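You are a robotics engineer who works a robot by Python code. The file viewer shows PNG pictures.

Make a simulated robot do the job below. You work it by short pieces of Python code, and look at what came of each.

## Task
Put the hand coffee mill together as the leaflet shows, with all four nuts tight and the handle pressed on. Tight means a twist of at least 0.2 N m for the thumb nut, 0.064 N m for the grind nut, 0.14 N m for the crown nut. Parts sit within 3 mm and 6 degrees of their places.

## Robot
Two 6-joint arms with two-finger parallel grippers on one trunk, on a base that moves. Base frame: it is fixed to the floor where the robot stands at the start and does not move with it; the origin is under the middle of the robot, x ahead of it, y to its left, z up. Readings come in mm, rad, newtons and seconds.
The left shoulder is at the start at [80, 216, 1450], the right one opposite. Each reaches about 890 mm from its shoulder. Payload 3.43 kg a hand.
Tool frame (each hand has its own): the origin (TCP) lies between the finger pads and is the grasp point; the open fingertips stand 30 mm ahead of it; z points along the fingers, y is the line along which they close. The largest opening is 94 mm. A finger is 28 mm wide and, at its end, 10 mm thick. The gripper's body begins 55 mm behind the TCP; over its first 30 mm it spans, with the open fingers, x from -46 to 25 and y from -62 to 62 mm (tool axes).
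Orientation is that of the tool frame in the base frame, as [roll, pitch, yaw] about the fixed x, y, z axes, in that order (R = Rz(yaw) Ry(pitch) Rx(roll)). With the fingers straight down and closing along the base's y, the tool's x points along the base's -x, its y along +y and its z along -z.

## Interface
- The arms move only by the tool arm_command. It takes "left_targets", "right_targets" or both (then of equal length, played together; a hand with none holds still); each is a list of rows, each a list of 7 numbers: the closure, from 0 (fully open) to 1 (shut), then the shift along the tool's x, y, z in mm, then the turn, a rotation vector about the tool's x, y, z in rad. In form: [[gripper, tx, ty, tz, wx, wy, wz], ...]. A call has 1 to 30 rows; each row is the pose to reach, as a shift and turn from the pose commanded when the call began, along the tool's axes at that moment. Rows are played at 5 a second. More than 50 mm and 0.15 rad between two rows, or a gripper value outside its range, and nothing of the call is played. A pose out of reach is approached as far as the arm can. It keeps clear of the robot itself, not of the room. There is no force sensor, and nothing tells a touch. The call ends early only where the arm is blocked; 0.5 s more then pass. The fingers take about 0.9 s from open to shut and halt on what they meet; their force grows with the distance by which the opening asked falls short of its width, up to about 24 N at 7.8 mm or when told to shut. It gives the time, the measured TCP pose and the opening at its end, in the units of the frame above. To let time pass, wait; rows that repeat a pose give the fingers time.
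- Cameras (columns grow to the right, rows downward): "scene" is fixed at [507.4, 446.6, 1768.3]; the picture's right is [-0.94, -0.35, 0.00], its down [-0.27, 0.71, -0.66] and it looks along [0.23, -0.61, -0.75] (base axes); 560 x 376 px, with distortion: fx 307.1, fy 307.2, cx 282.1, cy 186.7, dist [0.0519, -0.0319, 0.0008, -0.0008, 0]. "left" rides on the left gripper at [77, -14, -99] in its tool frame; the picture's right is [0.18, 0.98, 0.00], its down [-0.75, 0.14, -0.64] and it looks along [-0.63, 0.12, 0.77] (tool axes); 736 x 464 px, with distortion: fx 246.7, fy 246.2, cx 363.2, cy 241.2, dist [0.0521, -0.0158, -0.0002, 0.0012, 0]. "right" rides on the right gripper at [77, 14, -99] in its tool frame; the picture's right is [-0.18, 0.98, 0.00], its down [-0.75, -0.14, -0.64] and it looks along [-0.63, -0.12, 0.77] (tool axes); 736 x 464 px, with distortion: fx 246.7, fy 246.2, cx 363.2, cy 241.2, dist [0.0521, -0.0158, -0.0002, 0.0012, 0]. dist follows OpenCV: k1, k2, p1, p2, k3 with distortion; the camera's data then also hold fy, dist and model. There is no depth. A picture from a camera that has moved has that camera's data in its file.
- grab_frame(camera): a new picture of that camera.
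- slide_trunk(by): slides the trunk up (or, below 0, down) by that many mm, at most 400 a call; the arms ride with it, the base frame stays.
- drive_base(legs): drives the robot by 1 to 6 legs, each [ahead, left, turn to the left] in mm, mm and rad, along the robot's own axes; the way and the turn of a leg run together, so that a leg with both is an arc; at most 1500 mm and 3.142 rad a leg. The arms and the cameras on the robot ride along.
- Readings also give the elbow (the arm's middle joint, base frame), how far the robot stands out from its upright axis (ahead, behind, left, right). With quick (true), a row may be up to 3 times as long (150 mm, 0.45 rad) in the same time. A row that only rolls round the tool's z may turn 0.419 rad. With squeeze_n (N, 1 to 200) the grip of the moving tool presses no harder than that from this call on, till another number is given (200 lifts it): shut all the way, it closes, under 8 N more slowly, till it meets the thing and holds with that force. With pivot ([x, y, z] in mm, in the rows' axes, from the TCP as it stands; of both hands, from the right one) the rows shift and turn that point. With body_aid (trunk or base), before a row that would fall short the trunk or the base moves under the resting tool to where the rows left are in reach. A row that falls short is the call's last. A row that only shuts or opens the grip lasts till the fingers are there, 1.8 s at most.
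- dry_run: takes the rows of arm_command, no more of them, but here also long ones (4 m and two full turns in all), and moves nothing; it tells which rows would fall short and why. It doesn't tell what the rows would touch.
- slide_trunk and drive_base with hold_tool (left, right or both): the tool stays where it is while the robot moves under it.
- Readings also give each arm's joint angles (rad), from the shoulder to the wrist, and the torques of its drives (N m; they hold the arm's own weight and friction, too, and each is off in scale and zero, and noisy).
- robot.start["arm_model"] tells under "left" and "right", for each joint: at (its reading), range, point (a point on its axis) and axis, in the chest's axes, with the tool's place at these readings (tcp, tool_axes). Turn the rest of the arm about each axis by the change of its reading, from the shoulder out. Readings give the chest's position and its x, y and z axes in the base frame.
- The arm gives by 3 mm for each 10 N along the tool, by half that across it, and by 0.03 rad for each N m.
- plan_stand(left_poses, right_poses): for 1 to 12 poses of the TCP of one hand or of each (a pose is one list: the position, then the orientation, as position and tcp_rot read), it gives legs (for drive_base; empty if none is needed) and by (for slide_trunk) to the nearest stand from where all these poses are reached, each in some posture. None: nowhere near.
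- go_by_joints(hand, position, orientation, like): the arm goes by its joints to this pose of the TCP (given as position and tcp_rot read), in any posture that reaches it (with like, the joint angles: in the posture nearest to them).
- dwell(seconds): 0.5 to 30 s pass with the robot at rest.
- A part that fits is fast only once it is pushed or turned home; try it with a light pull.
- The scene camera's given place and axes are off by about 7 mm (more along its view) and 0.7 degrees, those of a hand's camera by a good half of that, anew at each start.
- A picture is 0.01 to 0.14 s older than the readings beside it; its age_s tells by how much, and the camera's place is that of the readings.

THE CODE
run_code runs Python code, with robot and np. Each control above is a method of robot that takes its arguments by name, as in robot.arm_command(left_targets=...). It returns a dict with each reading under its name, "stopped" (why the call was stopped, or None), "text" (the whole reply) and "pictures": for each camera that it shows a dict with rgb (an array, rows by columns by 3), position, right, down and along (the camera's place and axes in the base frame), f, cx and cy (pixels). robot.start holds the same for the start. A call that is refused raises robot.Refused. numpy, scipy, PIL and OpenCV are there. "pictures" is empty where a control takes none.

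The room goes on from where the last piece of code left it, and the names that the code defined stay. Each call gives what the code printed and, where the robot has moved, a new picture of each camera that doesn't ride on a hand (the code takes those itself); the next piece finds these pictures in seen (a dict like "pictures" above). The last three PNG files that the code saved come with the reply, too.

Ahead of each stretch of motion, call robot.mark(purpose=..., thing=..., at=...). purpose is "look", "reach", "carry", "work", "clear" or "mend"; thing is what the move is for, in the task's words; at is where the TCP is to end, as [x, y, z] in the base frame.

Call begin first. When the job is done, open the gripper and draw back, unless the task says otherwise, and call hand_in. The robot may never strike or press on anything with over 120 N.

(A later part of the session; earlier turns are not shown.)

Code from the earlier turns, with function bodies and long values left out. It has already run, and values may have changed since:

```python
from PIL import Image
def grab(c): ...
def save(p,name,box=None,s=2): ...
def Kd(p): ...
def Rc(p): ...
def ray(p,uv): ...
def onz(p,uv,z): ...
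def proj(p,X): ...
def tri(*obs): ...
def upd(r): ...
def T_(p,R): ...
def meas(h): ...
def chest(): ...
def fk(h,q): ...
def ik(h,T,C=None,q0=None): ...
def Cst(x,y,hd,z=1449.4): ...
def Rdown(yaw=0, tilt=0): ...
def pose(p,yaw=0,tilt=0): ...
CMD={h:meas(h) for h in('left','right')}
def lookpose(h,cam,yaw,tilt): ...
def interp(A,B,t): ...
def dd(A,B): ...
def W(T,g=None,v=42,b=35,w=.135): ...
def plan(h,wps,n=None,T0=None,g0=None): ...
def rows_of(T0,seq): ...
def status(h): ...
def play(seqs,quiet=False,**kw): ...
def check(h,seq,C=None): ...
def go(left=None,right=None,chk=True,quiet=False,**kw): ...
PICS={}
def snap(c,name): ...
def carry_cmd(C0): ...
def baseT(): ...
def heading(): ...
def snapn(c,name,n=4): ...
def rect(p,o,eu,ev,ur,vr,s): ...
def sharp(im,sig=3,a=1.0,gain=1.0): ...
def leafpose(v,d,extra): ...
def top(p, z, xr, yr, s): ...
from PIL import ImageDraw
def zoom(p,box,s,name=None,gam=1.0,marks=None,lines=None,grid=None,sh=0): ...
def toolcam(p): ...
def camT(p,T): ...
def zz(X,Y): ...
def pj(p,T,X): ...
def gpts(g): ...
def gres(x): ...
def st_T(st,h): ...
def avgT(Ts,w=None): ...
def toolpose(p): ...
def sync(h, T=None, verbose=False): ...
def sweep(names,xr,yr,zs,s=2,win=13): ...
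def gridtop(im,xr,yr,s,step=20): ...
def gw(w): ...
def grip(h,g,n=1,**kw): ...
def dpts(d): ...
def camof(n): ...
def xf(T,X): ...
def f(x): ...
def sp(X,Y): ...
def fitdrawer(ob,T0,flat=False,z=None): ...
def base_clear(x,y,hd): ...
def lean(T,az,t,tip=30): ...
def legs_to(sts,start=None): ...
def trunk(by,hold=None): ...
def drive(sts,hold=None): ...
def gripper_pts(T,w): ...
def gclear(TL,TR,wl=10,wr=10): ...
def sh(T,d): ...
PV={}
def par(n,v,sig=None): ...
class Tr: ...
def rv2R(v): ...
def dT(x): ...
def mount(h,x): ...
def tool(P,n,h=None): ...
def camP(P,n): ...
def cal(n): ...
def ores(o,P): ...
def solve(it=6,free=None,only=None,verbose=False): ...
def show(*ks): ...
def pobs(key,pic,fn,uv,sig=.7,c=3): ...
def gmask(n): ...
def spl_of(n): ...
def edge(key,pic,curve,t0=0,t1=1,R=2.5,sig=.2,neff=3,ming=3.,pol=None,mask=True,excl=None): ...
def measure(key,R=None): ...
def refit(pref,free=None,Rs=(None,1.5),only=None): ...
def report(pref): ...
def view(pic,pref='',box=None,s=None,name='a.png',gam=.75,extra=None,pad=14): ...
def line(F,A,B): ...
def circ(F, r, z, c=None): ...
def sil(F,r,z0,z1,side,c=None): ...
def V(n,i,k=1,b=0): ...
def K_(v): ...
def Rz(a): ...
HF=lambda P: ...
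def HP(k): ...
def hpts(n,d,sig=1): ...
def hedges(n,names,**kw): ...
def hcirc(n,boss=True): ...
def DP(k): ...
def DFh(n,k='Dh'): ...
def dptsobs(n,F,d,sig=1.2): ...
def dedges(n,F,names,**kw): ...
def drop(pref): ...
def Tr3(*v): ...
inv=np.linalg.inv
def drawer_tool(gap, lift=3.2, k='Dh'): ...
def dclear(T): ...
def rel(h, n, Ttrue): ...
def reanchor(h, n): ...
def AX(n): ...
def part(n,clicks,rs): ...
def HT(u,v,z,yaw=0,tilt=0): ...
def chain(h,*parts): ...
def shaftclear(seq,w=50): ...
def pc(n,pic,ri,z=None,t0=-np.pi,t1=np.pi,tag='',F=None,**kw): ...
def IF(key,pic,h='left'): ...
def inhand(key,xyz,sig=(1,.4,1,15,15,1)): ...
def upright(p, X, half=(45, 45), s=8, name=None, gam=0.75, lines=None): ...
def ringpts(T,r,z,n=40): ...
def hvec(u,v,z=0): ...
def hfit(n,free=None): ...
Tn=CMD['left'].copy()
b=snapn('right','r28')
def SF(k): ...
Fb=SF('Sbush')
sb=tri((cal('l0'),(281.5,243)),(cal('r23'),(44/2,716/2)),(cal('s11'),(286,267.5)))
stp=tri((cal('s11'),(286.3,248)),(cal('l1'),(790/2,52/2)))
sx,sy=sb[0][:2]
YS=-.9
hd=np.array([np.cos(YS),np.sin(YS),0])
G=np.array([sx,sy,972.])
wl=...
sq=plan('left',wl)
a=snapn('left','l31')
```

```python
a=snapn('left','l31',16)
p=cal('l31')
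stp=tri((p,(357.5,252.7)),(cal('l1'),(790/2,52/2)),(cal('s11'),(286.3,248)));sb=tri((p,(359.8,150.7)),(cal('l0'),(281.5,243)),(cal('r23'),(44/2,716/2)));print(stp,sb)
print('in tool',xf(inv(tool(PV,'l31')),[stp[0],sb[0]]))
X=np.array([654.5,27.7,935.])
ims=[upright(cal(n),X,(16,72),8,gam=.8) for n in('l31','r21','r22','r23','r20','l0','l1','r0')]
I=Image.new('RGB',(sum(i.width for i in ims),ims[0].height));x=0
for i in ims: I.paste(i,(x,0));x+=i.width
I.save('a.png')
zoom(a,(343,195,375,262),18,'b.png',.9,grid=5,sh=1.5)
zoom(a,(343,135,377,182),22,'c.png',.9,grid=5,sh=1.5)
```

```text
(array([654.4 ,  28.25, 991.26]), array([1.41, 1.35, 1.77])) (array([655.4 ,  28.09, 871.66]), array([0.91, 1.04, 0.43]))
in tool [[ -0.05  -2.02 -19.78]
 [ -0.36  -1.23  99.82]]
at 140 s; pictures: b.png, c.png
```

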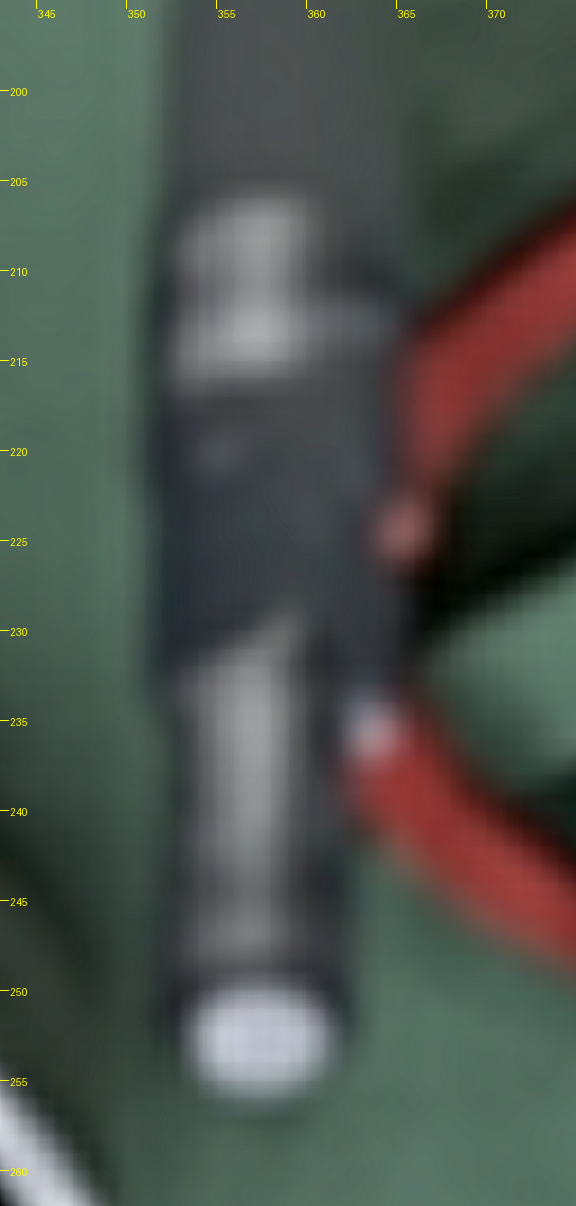

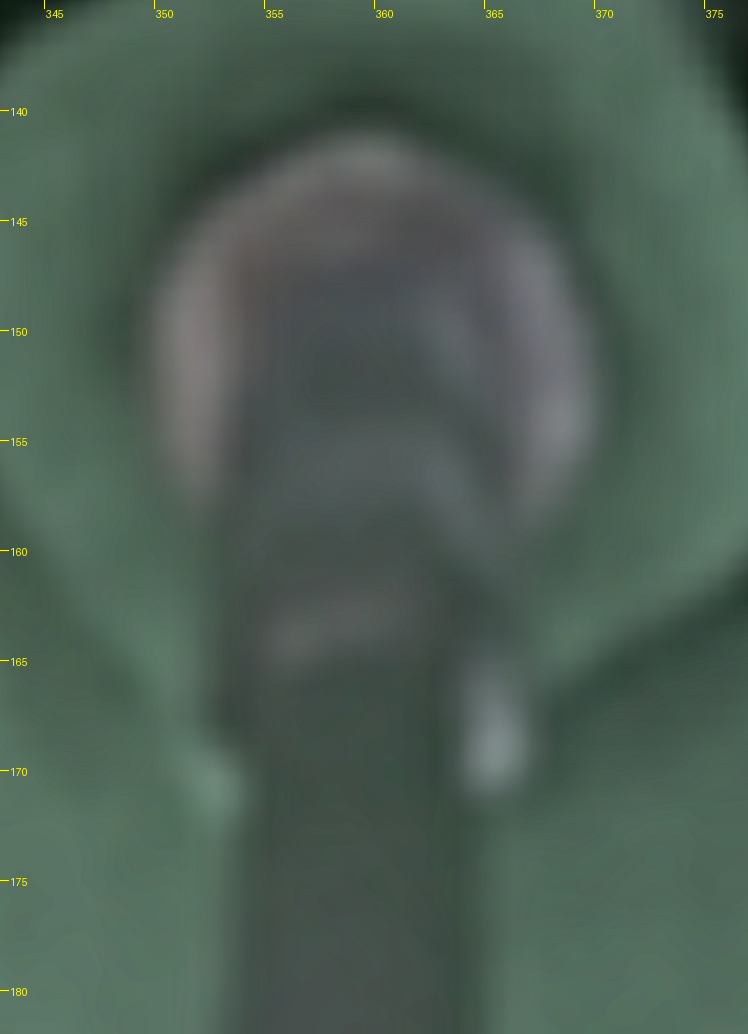

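View /workdir/runs/start0/a.png

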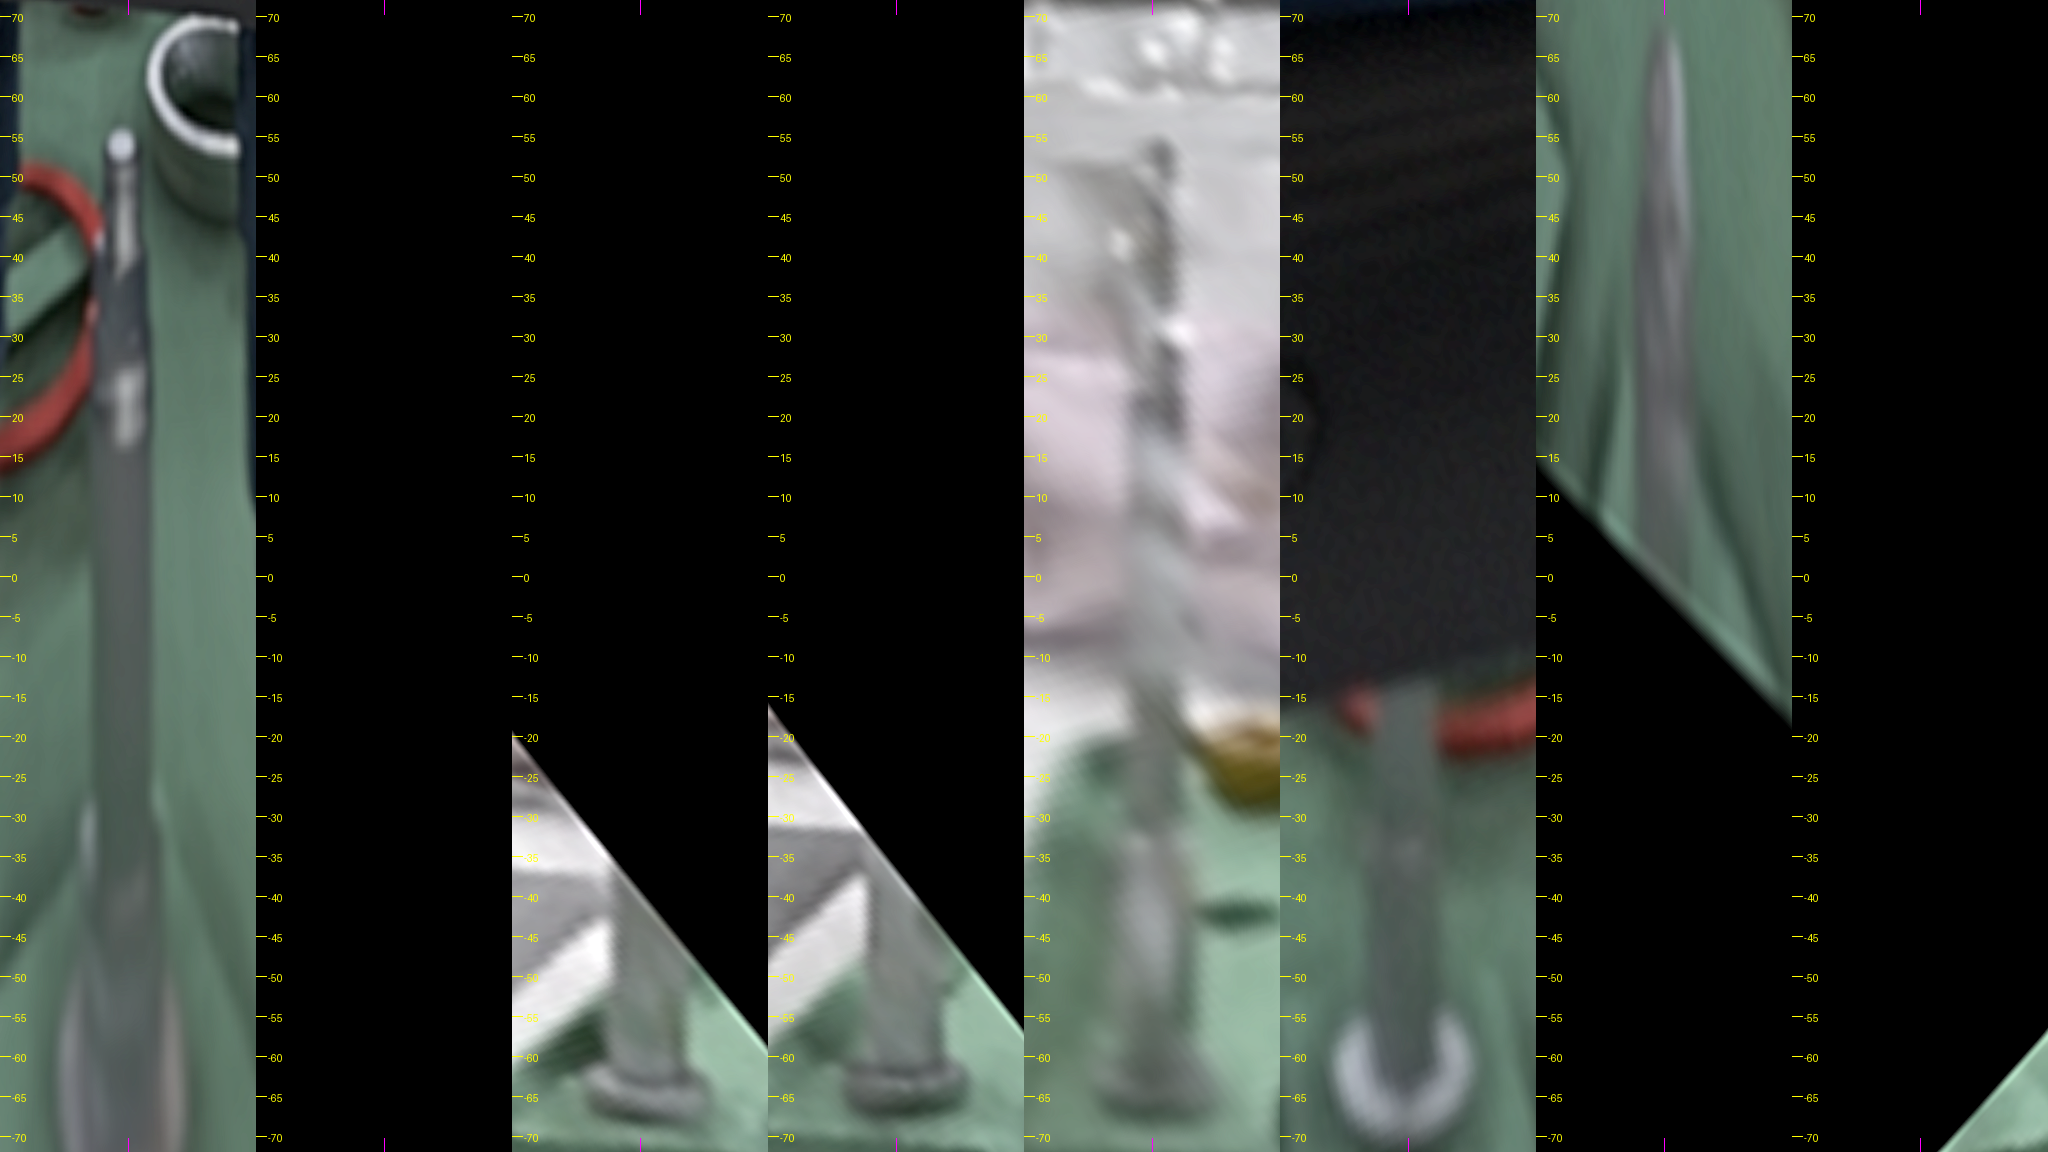

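```python
reanchor('left','l31')
Tn=CMD['left']@Tr3(-.1,-1.7,8)
go(left=[W(Tn,gw(20),v=6)]);grip('left',1.0)
a=snapn('left','l32',4);tool(PV,'l32')
zs=934.9+8+19+ (99.8-8) +14
wl=[W(sh(Tn,[0,0,34]),v=12,b=8),W(pose([725,-10,1030],YS,0),v=30,b=50),W(pose([800,-200,1075],-.7,0),b=90),W(HT(1,0,zs+22),b=15),W(HT(1,0,zs),v=14)]
sq=plan('left',wl);print(len(sq),check('left',sq),zs)
robot.mark(purpose='carry',thing='shaft',at=list(map(float,HT(1,0,zs-32)[:3,3])))
go(left=wl)
a=snapn('left','l33',8);b=snapn('right','r29',8);b['same']={'left':'l33l'};tool(PV,'l33');tool(PV,'r29')
hfit('l33');hfit('r29')
zoom(PICS['l32'],(320,110,410,290),6,'a.png',.75,grid=10,sh=.5);zoom(a,(320,110,410,290),6,'b.png',.75,grid=10,sh=.5)
upright(cal('r29'),xf(HF(PV),[1,0,50])[0],(30,55),10,'c.png')
```

```text
t 141.1 left p=[655.   27.4 963.1] dp=[ 0.27 -0.92 -0.38] dr=[-1.47 -0.43  0.88] w=19.9 q=[ 0.67  0.03  0.    1.8   0.   -1.83 -1.23] chest z 1485.4
t 141.9 left p=[655.3  27.3 963.3] dp=[ 0.57 -1.02 -0.18] dr=[-1.47 -0.43  0.88] w=7.1 q=[ 0.67  0.03  0.    1.8   0.   -1.83 -1.23] chest z 1485.4
19 (np.float64(3.092492709848778), 8, array([-0.34,  0.68,  0.  ,  1.15, -0.  , -1.83,  0.35])) 1067.7
Traceback (most recent call last):
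  File "code73", line 10, in <module>
    go(left=wl)
    ~~^^^^^^^^^
  File "code5", line 82, in go
    if e>3: raise RuntimeError(f'{h} unreachable by {e:.1f} at row {i} of {len(s)}: {s[i][0][:3,3]}')
            ^^^^^^^^^^^^^^^^^^^^^^^^^^^^^^^^^^^^^^^^^^^^^^^^^^^^^^^^^^^^^^^^^^^^^^^^^^^^^^^^^^^^^^^^^
RuntimeError: left unreachable by 3.1 at row 8 of 19: [ 769.3  -122.49 1056.61]
at 142 s; pictures: scene
```

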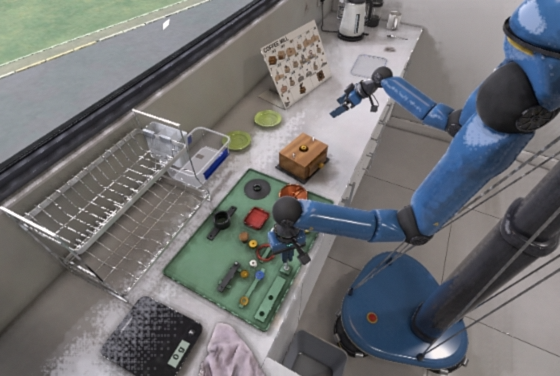

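```python
zoom(PICS['l32'],(0,0,736,464),1.6,'a.png')
zoom(PICS['r28'],(0,0,736,464),1.6,'b.png')
```

```text
at 142 s; pictures: a.png, b.png
```

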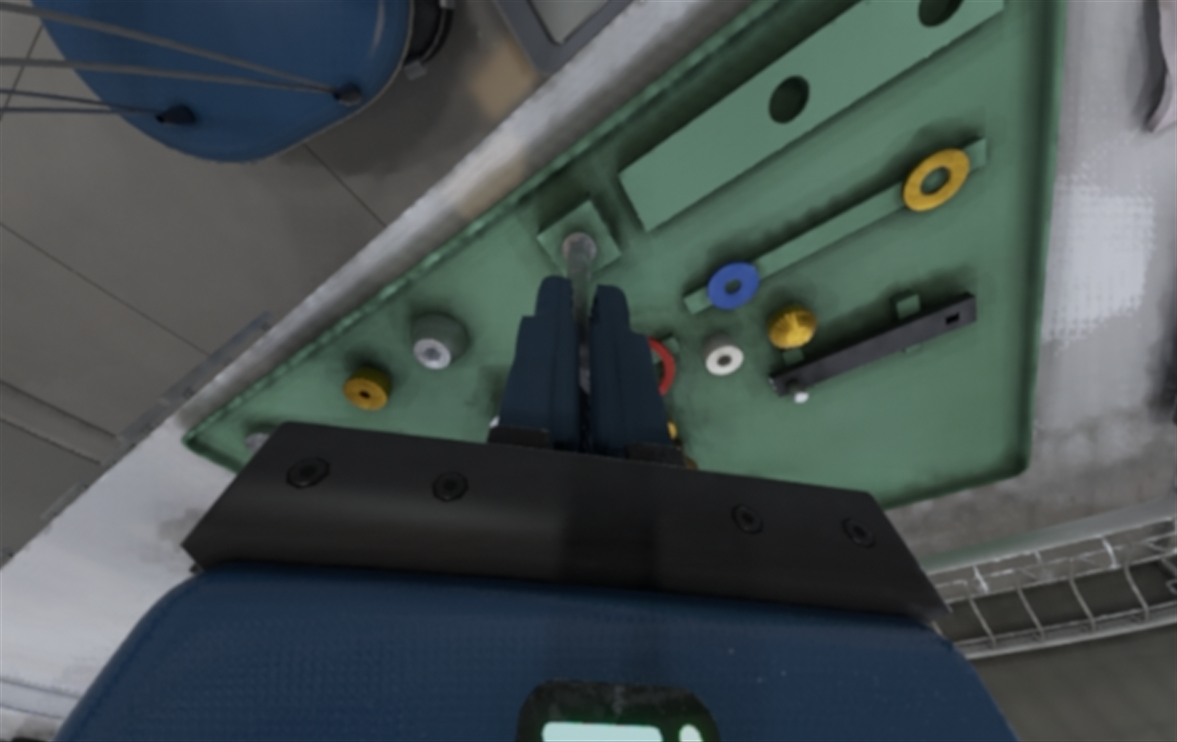

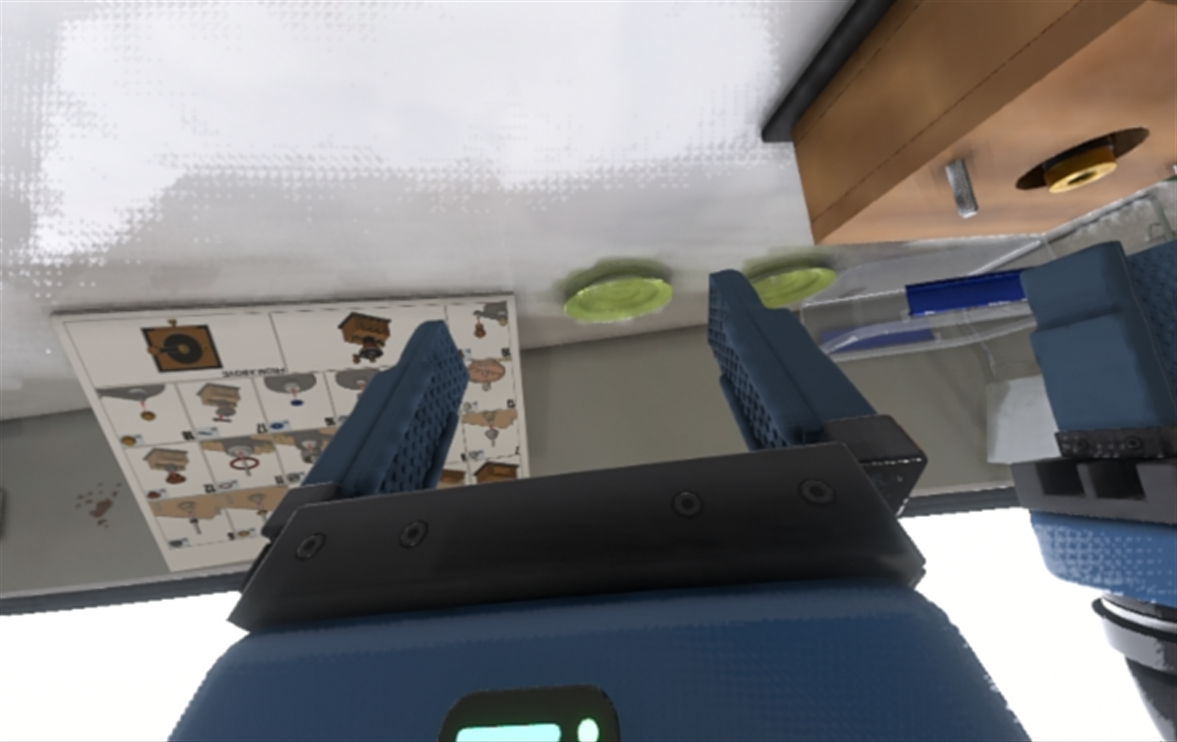

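```python
def sheet(names,name,cols=5,w=300):
    ims=[Image.fromarray(PICS[n]['rgb']).resize((w,int(w*PICS[n]['rgb'].shape[0]/PICS[n]['rgb'].shape[1]))) for n in names]
    h=max(i.height for i in ims);rows=(len(ims)+cols-1)//cols
    S=Image.new('RGB',(cols*w,rows*h));d=ImageDraw.Draw(S)
    for k,i in enumerate(ims):
        S.paste(i,((k%cols)*w,(k//cols)*h));d.text(((k%cols)*w+3,(k//cols)*h+3),names[k],fill=(255,0,0))
    S.save(name)
sheet([f'r{i}' for i in range(29)],'a.png')
sheet([f'l{i}' for i in range(33)],'b.png')
```

```text
at 142 s; pictures: a.png, b.png
```

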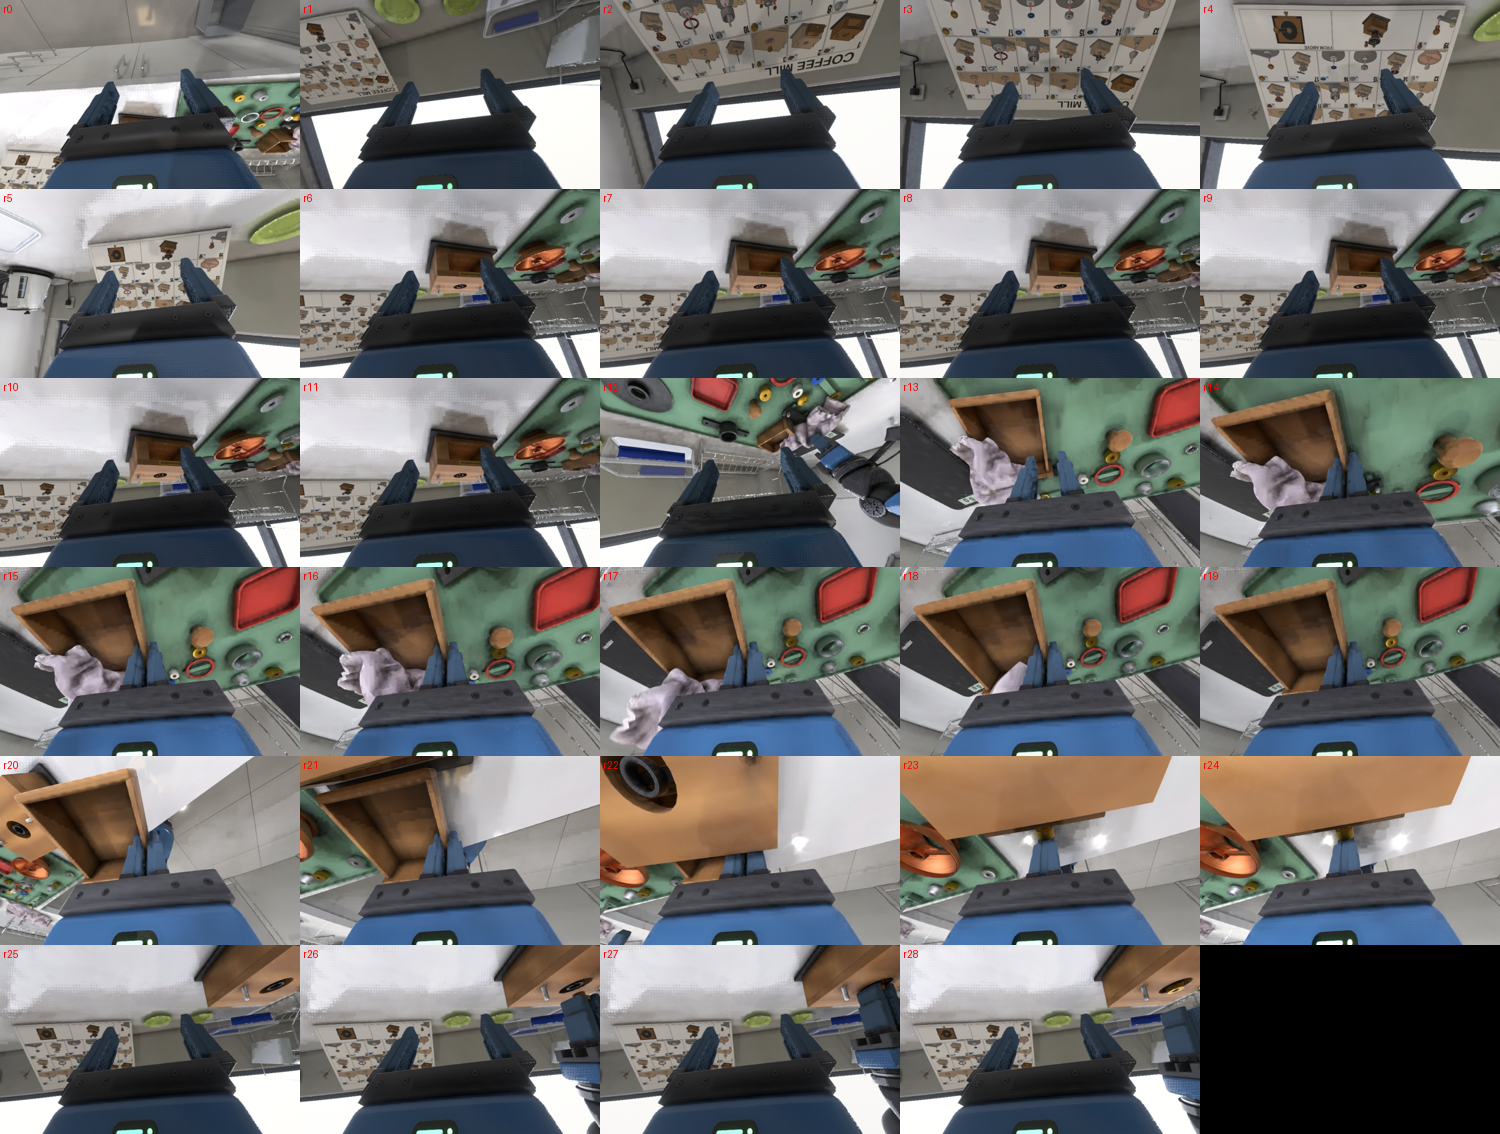

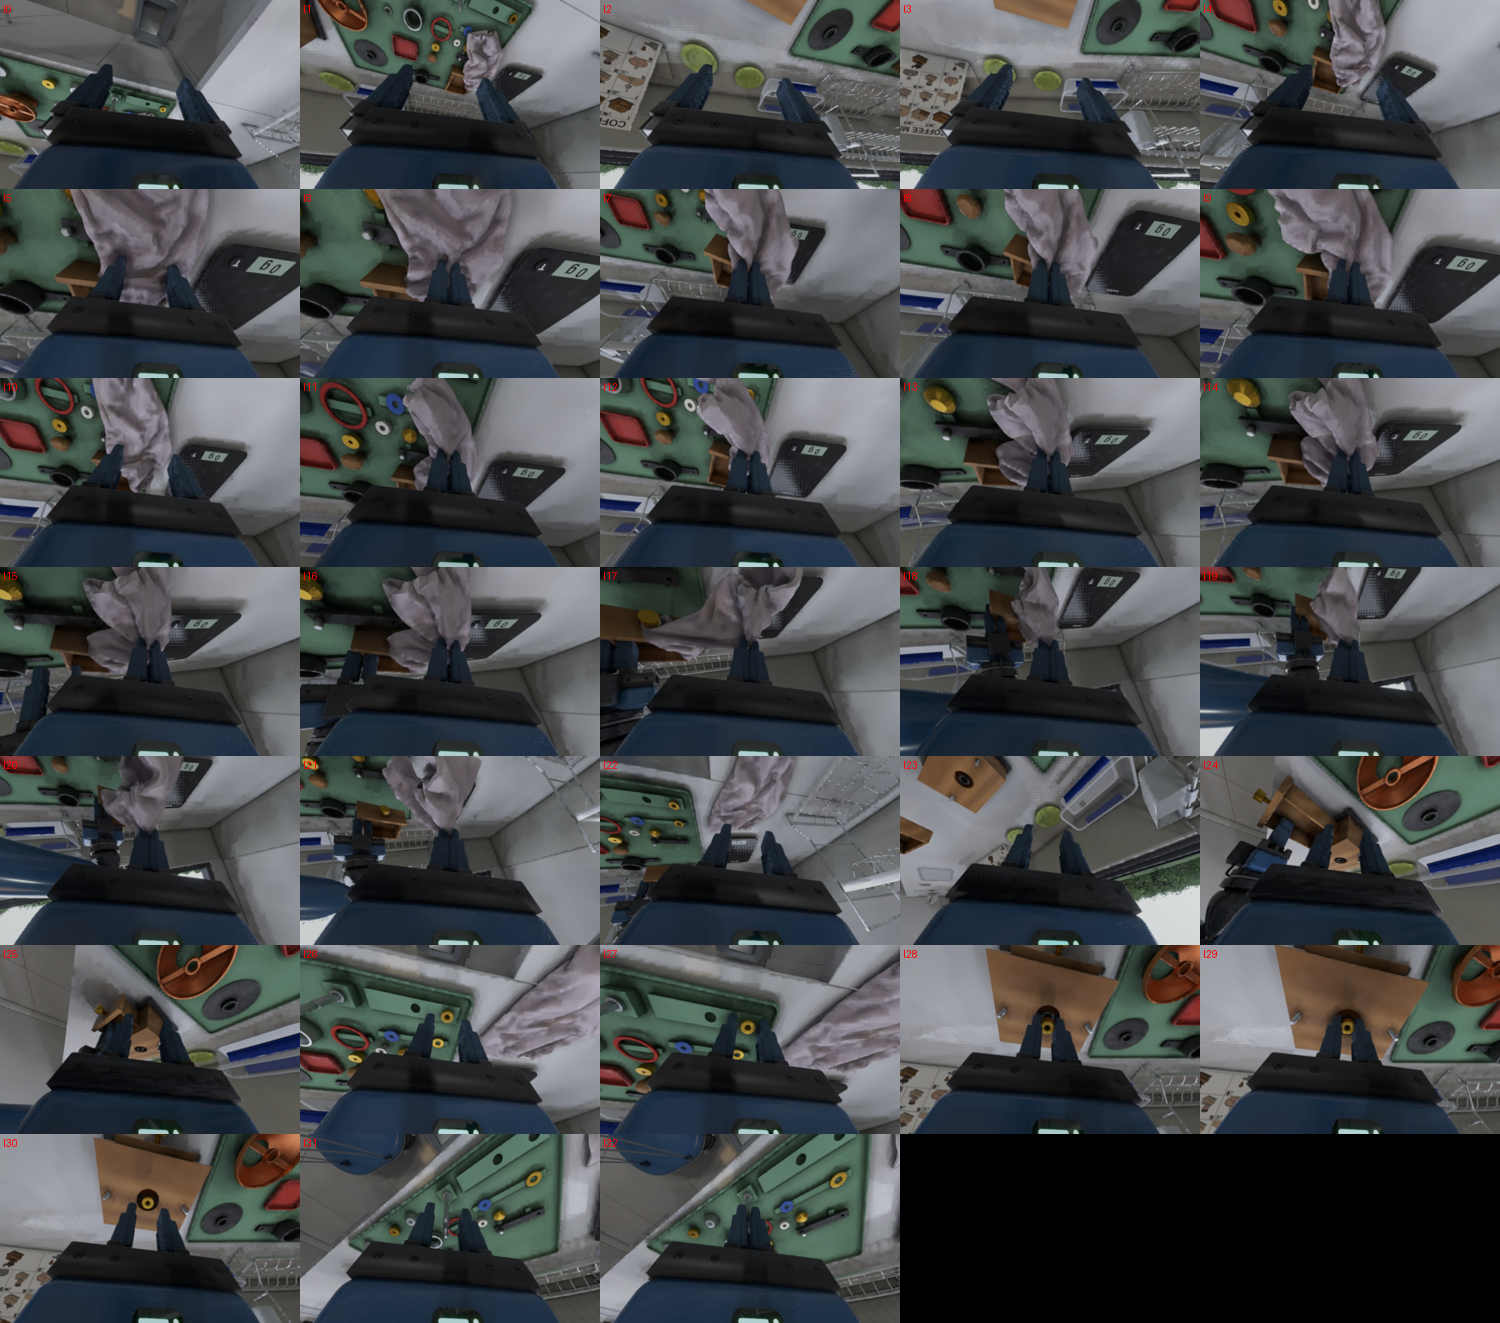

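```python
for n,f,box in (('r2','a.png',(100,0,700,230)),('r3','b.png',(100,0,700,270)),('r4','c.png',(60,0,660,300))):
    I=zoom(PICS[n],box,2.8,gam=.7,sh=.8).rotate(180);I.save(f)
```

```text
at 142 s; pictures: a.png, b.png, c.png
```

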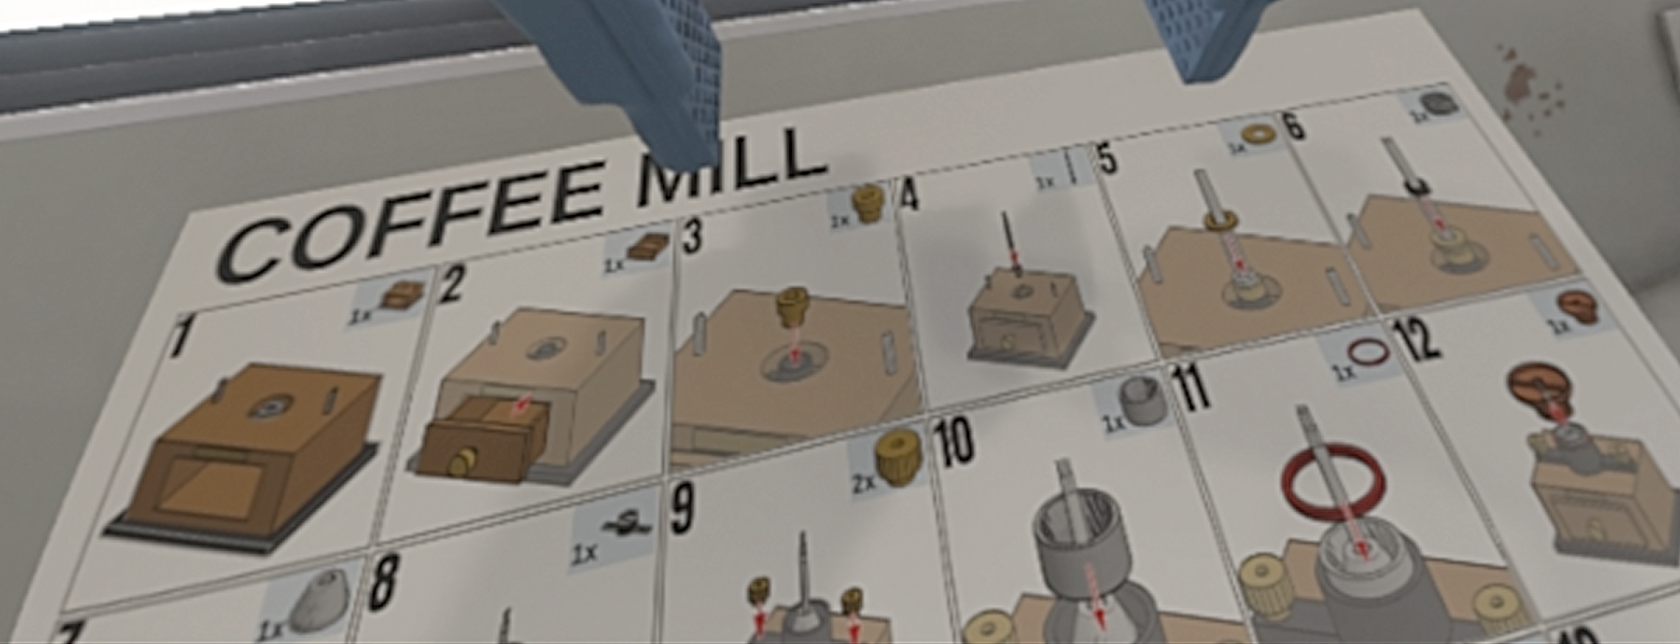

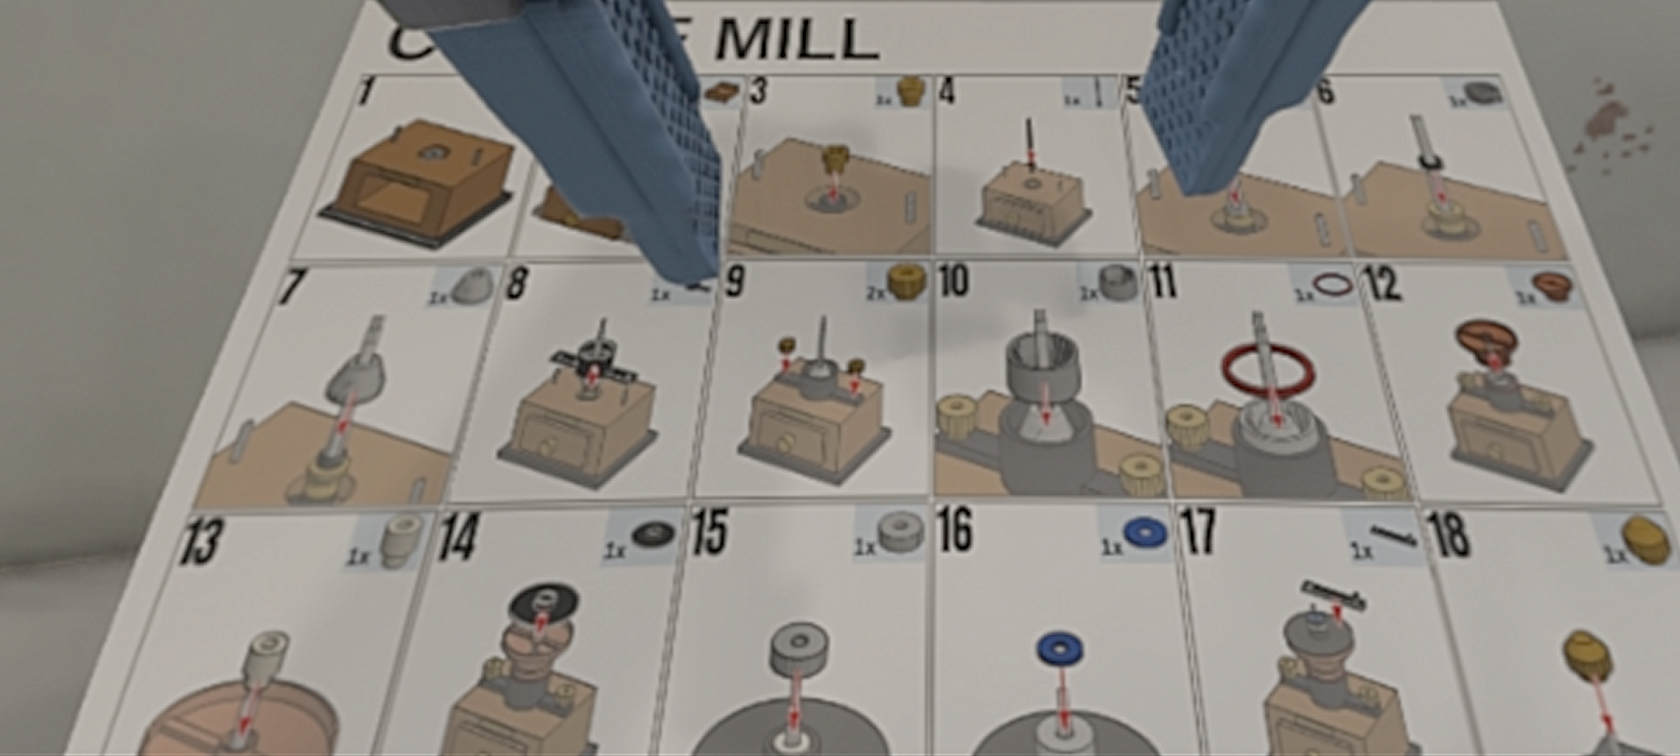

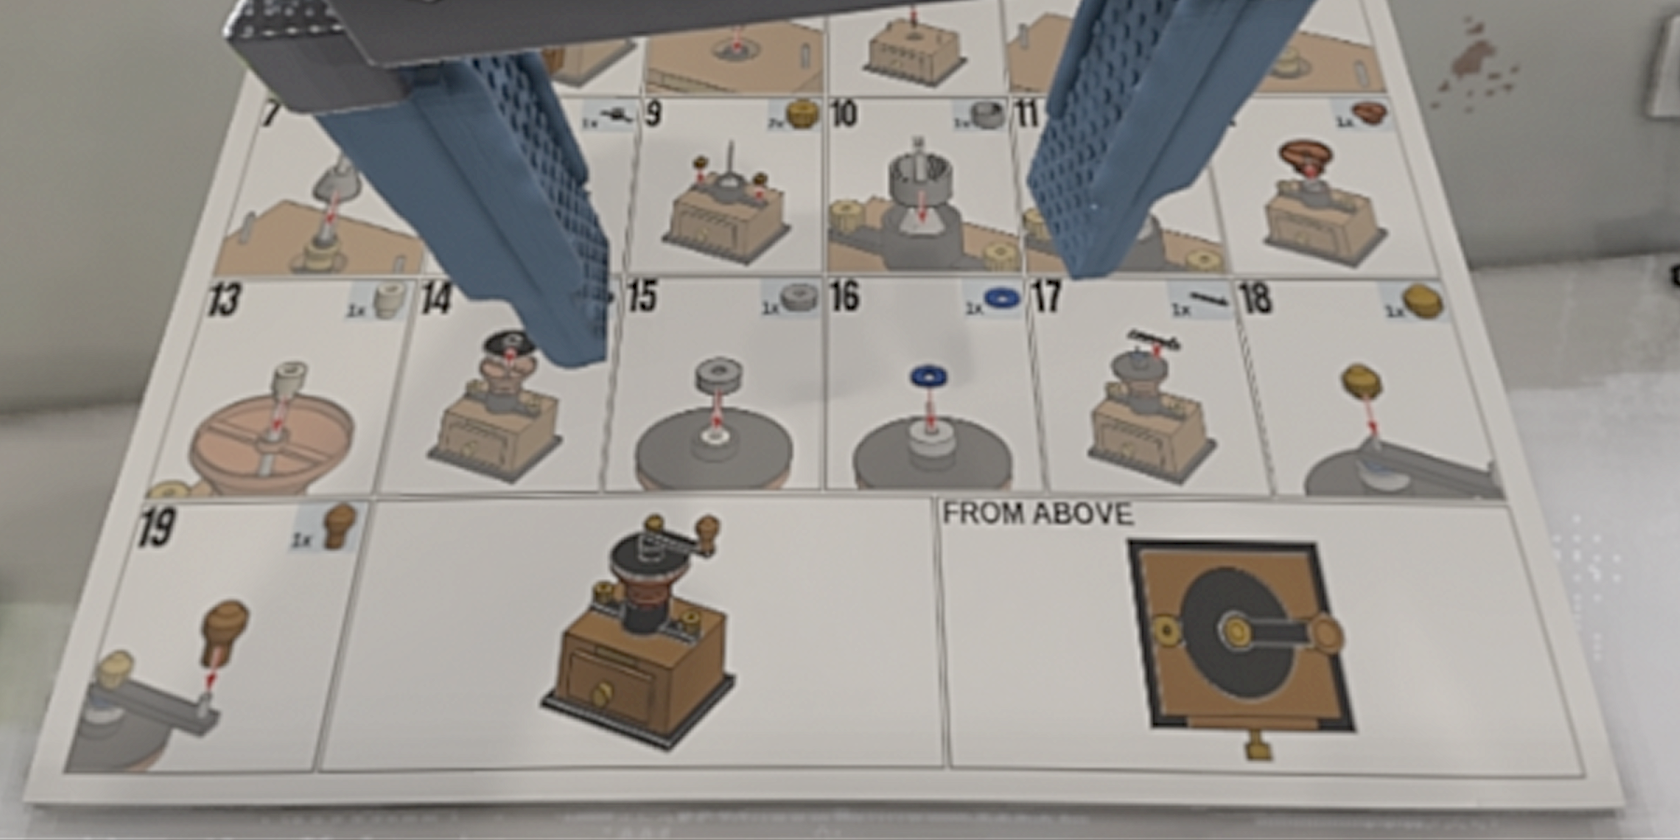

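```python
wl=[W(sh(Tn,[0,0,34]),v=12,b=8),W(pose([735,-5,1022],YS,0),v=30,b=50),W(pose([830,-200,1062],-.7,0),b=90),W(HT(1,0,zs+22),b=15),W(HT(1,0,zs),v=14)]
s=plan('left',wl);print(len(s),check('left',s))
robot.mark(purpose='carry',thing='shaft',at=[float(x) for x in HT(1,0,1035)[:3,3]])
go(left=wl)
a=snapn('left','l33',3);b=snapn('right','r29',4);b['same']={'left':'l33l'}
hfit('l33');hfit('r29');show('d_l33l','d_r29r')
zoom(a,(0,0,736,464),1.6,'a.png')
Xc=xf(HF(PV),[1,0,45])[0]
upright(cal('r29'),Xc,(45,55),9,'b.png')
```

```text
20 (np.float64(4.0356565699374986e-12), 16, array([-0.34,  0.68,  0.  ,  1.15, -0.  , -1.83,  0.35]))
t 146.4 left p=[ 752.7 -453.2 1066.6] dp=[-3.43 -1.91 -1.1 ] dr=[-1.38 -5.87 -4.96] w=7.0 q=[-0.35  0.67  0.    1.16 -0.   -1.83  0.36] chest z 1485.4
d_l33l [-1.14  0.25 -0.8  -0.3  -0.67 -0.03] +- [0.19 0.23 0.19 1.38 1.37 1.06]
d_r29r [ 0.12  0.21  0.01 -0.45 -0.59  0.25] +- [0.3  0.3  0.42 1.24 1.09 1.16]
at 146 s; pictures: scene, a.png, b.png
```

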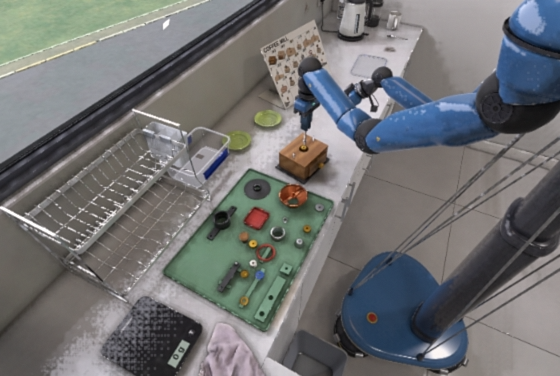

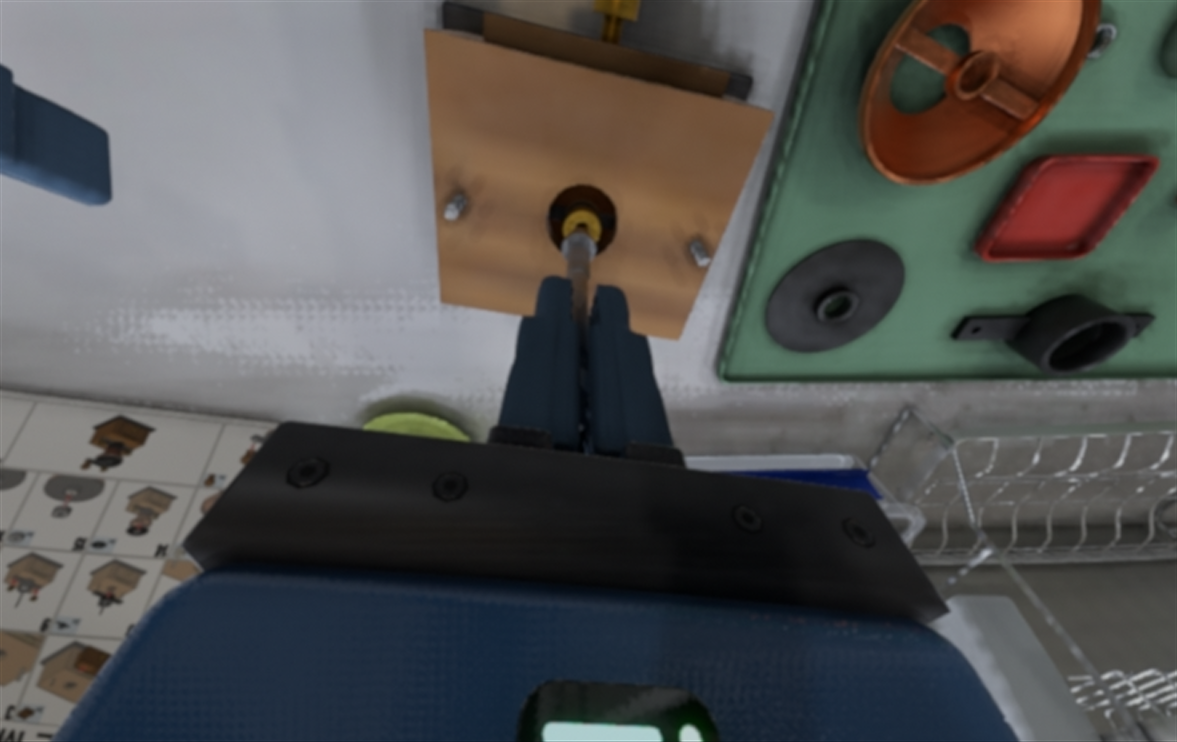

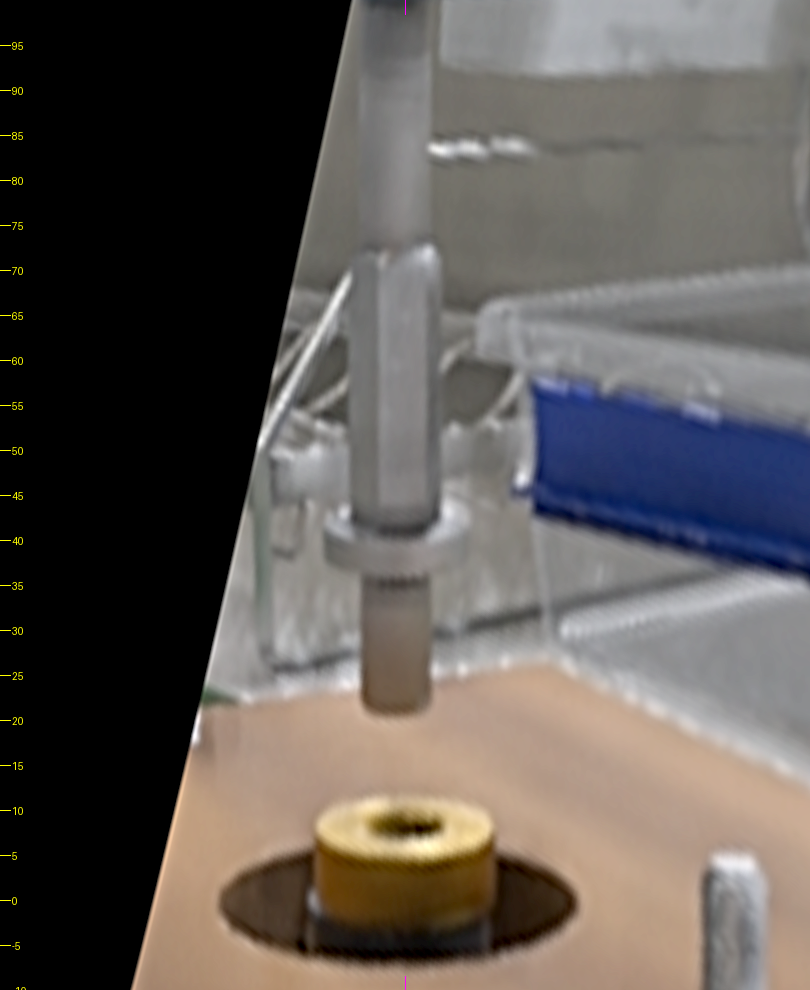

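```python
p=cal('r29');o=np.array(p['position']);print(o,np.degrees(np.arctan2(*(o-Xc)[1::-1])),np.linalg.norm((o-Xc)[:2]))
upright(p,xf(HF(PV),[0,0,57])[0],(14,26),20,'a.png',gam=1.3)
zoom(PICS['l33'],(335,125,395,215),12,'b.png',gam=.7,sh=.5)
zoom(PICS['l31'],(320,110,400,290),7,'c.png',gam=.7,sh=.5)
```

```text
[ 548.37 -654.59 1038.55] -135.6225888527727 290.68221103193196
at 146 s; pictures: a.png, b.png, c.png
```

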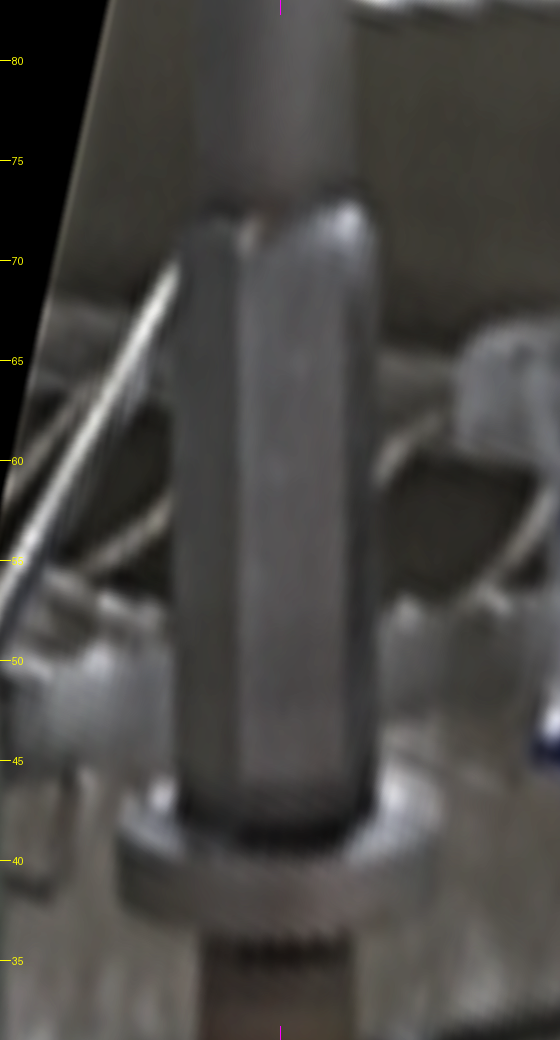

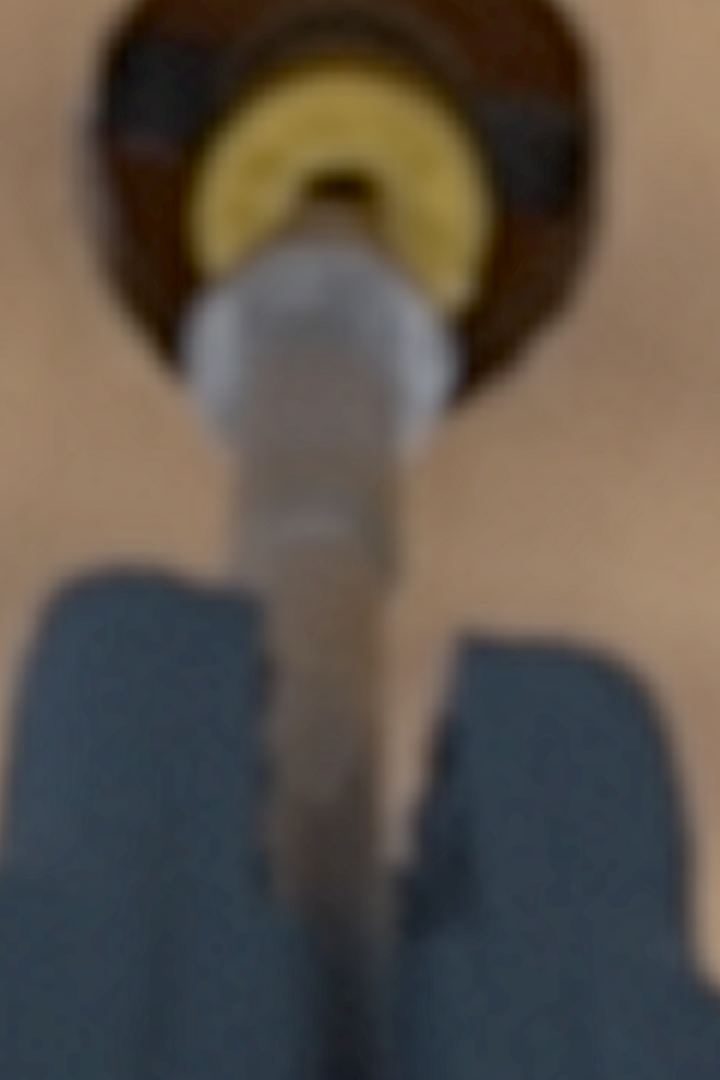

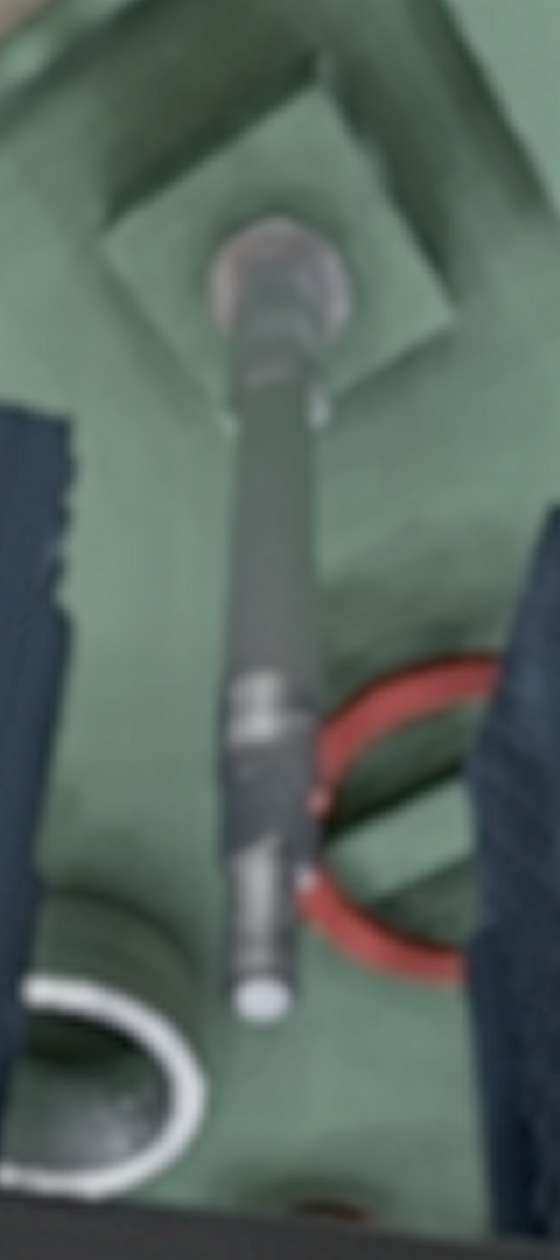

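```python
p=cal('l31');o=np.array(p['position']);print(o, tool(PV,'l31')[:3,3],tool(PV,'l32')[:3,3])
sx,sy=tool(PV,'l32')[:2,3];zc=tool(PV,'l32')[2,3]-91
print('cam az',np.degrees(np.arctan2(o[1]-sy,o[0]-sx)))
for dz in (0,31,80,90,100,105,110,118,120): print(dz,proj(p,[sx,sy,zc+dz]))
zoom(PICS['l31'],(342,198,377,263),20,'a.png',gam=1.0,sh=.8,grid=5)
ims=[]
for n in ('l26','l27'):
    q=cal(n);print(n,np.degrees(np.arctan2(q['position'][1]-sy,q['position'][0]-sx)),proj(q,[sx,sy,zc+100]),np.linalg.norm(q['position']-np.array([sx,sy,zc+100])))
for n in PICS:
    if n[0] in 'lr' and n not in('l32','l33','r29'):
        q=camT(PICS[n],camP(PV,n)) if 'd_'+n+n[0] in PV else PICS[n]
        X=np.array([sx,sy,zc+100]);uv=np.ravel(proj(q,X));dd_=X-q['position']
        if dd_@q['along']>0 and 0<uv[0]<736 and 0<uv[1]<300: print(n,uv,round(np.linalg.norm(dd_)))
```

```text
[ 601.04   78.04 1067.16] [655.98  29.48 971.48] [655.44  28.11 962.71]
cam az 137.45620578928805
0 [360.07 151.96]
31 [359.65 168.8 ]
80 [358.69 207.  ]
90 [358.43 217.48]
100 [358.14 229.26]
105 [357.97 235.72]
110 [357.8  242.61]
118 [357.5  254.67]
120 [357.42 257.9 ]
l26 109.55992488265593 [-98.71 244.17] 164.06900569460066
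l27 109.27623832030828 [2029.86    5.95] 156.55376258759858
l1 [393.82  16.17] 239
r6 [712.92 208.42] 547
l7 [381.88 264.37] 302
r7 [698.53 207.82] 548
r8 [700.45 207.55] 548
r9 [700.45 207.55] 548
r10 [699.92 207.65] 548
r11 [699.15 207.71] 548
l21 [243.31 154.45] 290
l31 [358.14 229.26] 121
at 146 s; pictures: a.png
```

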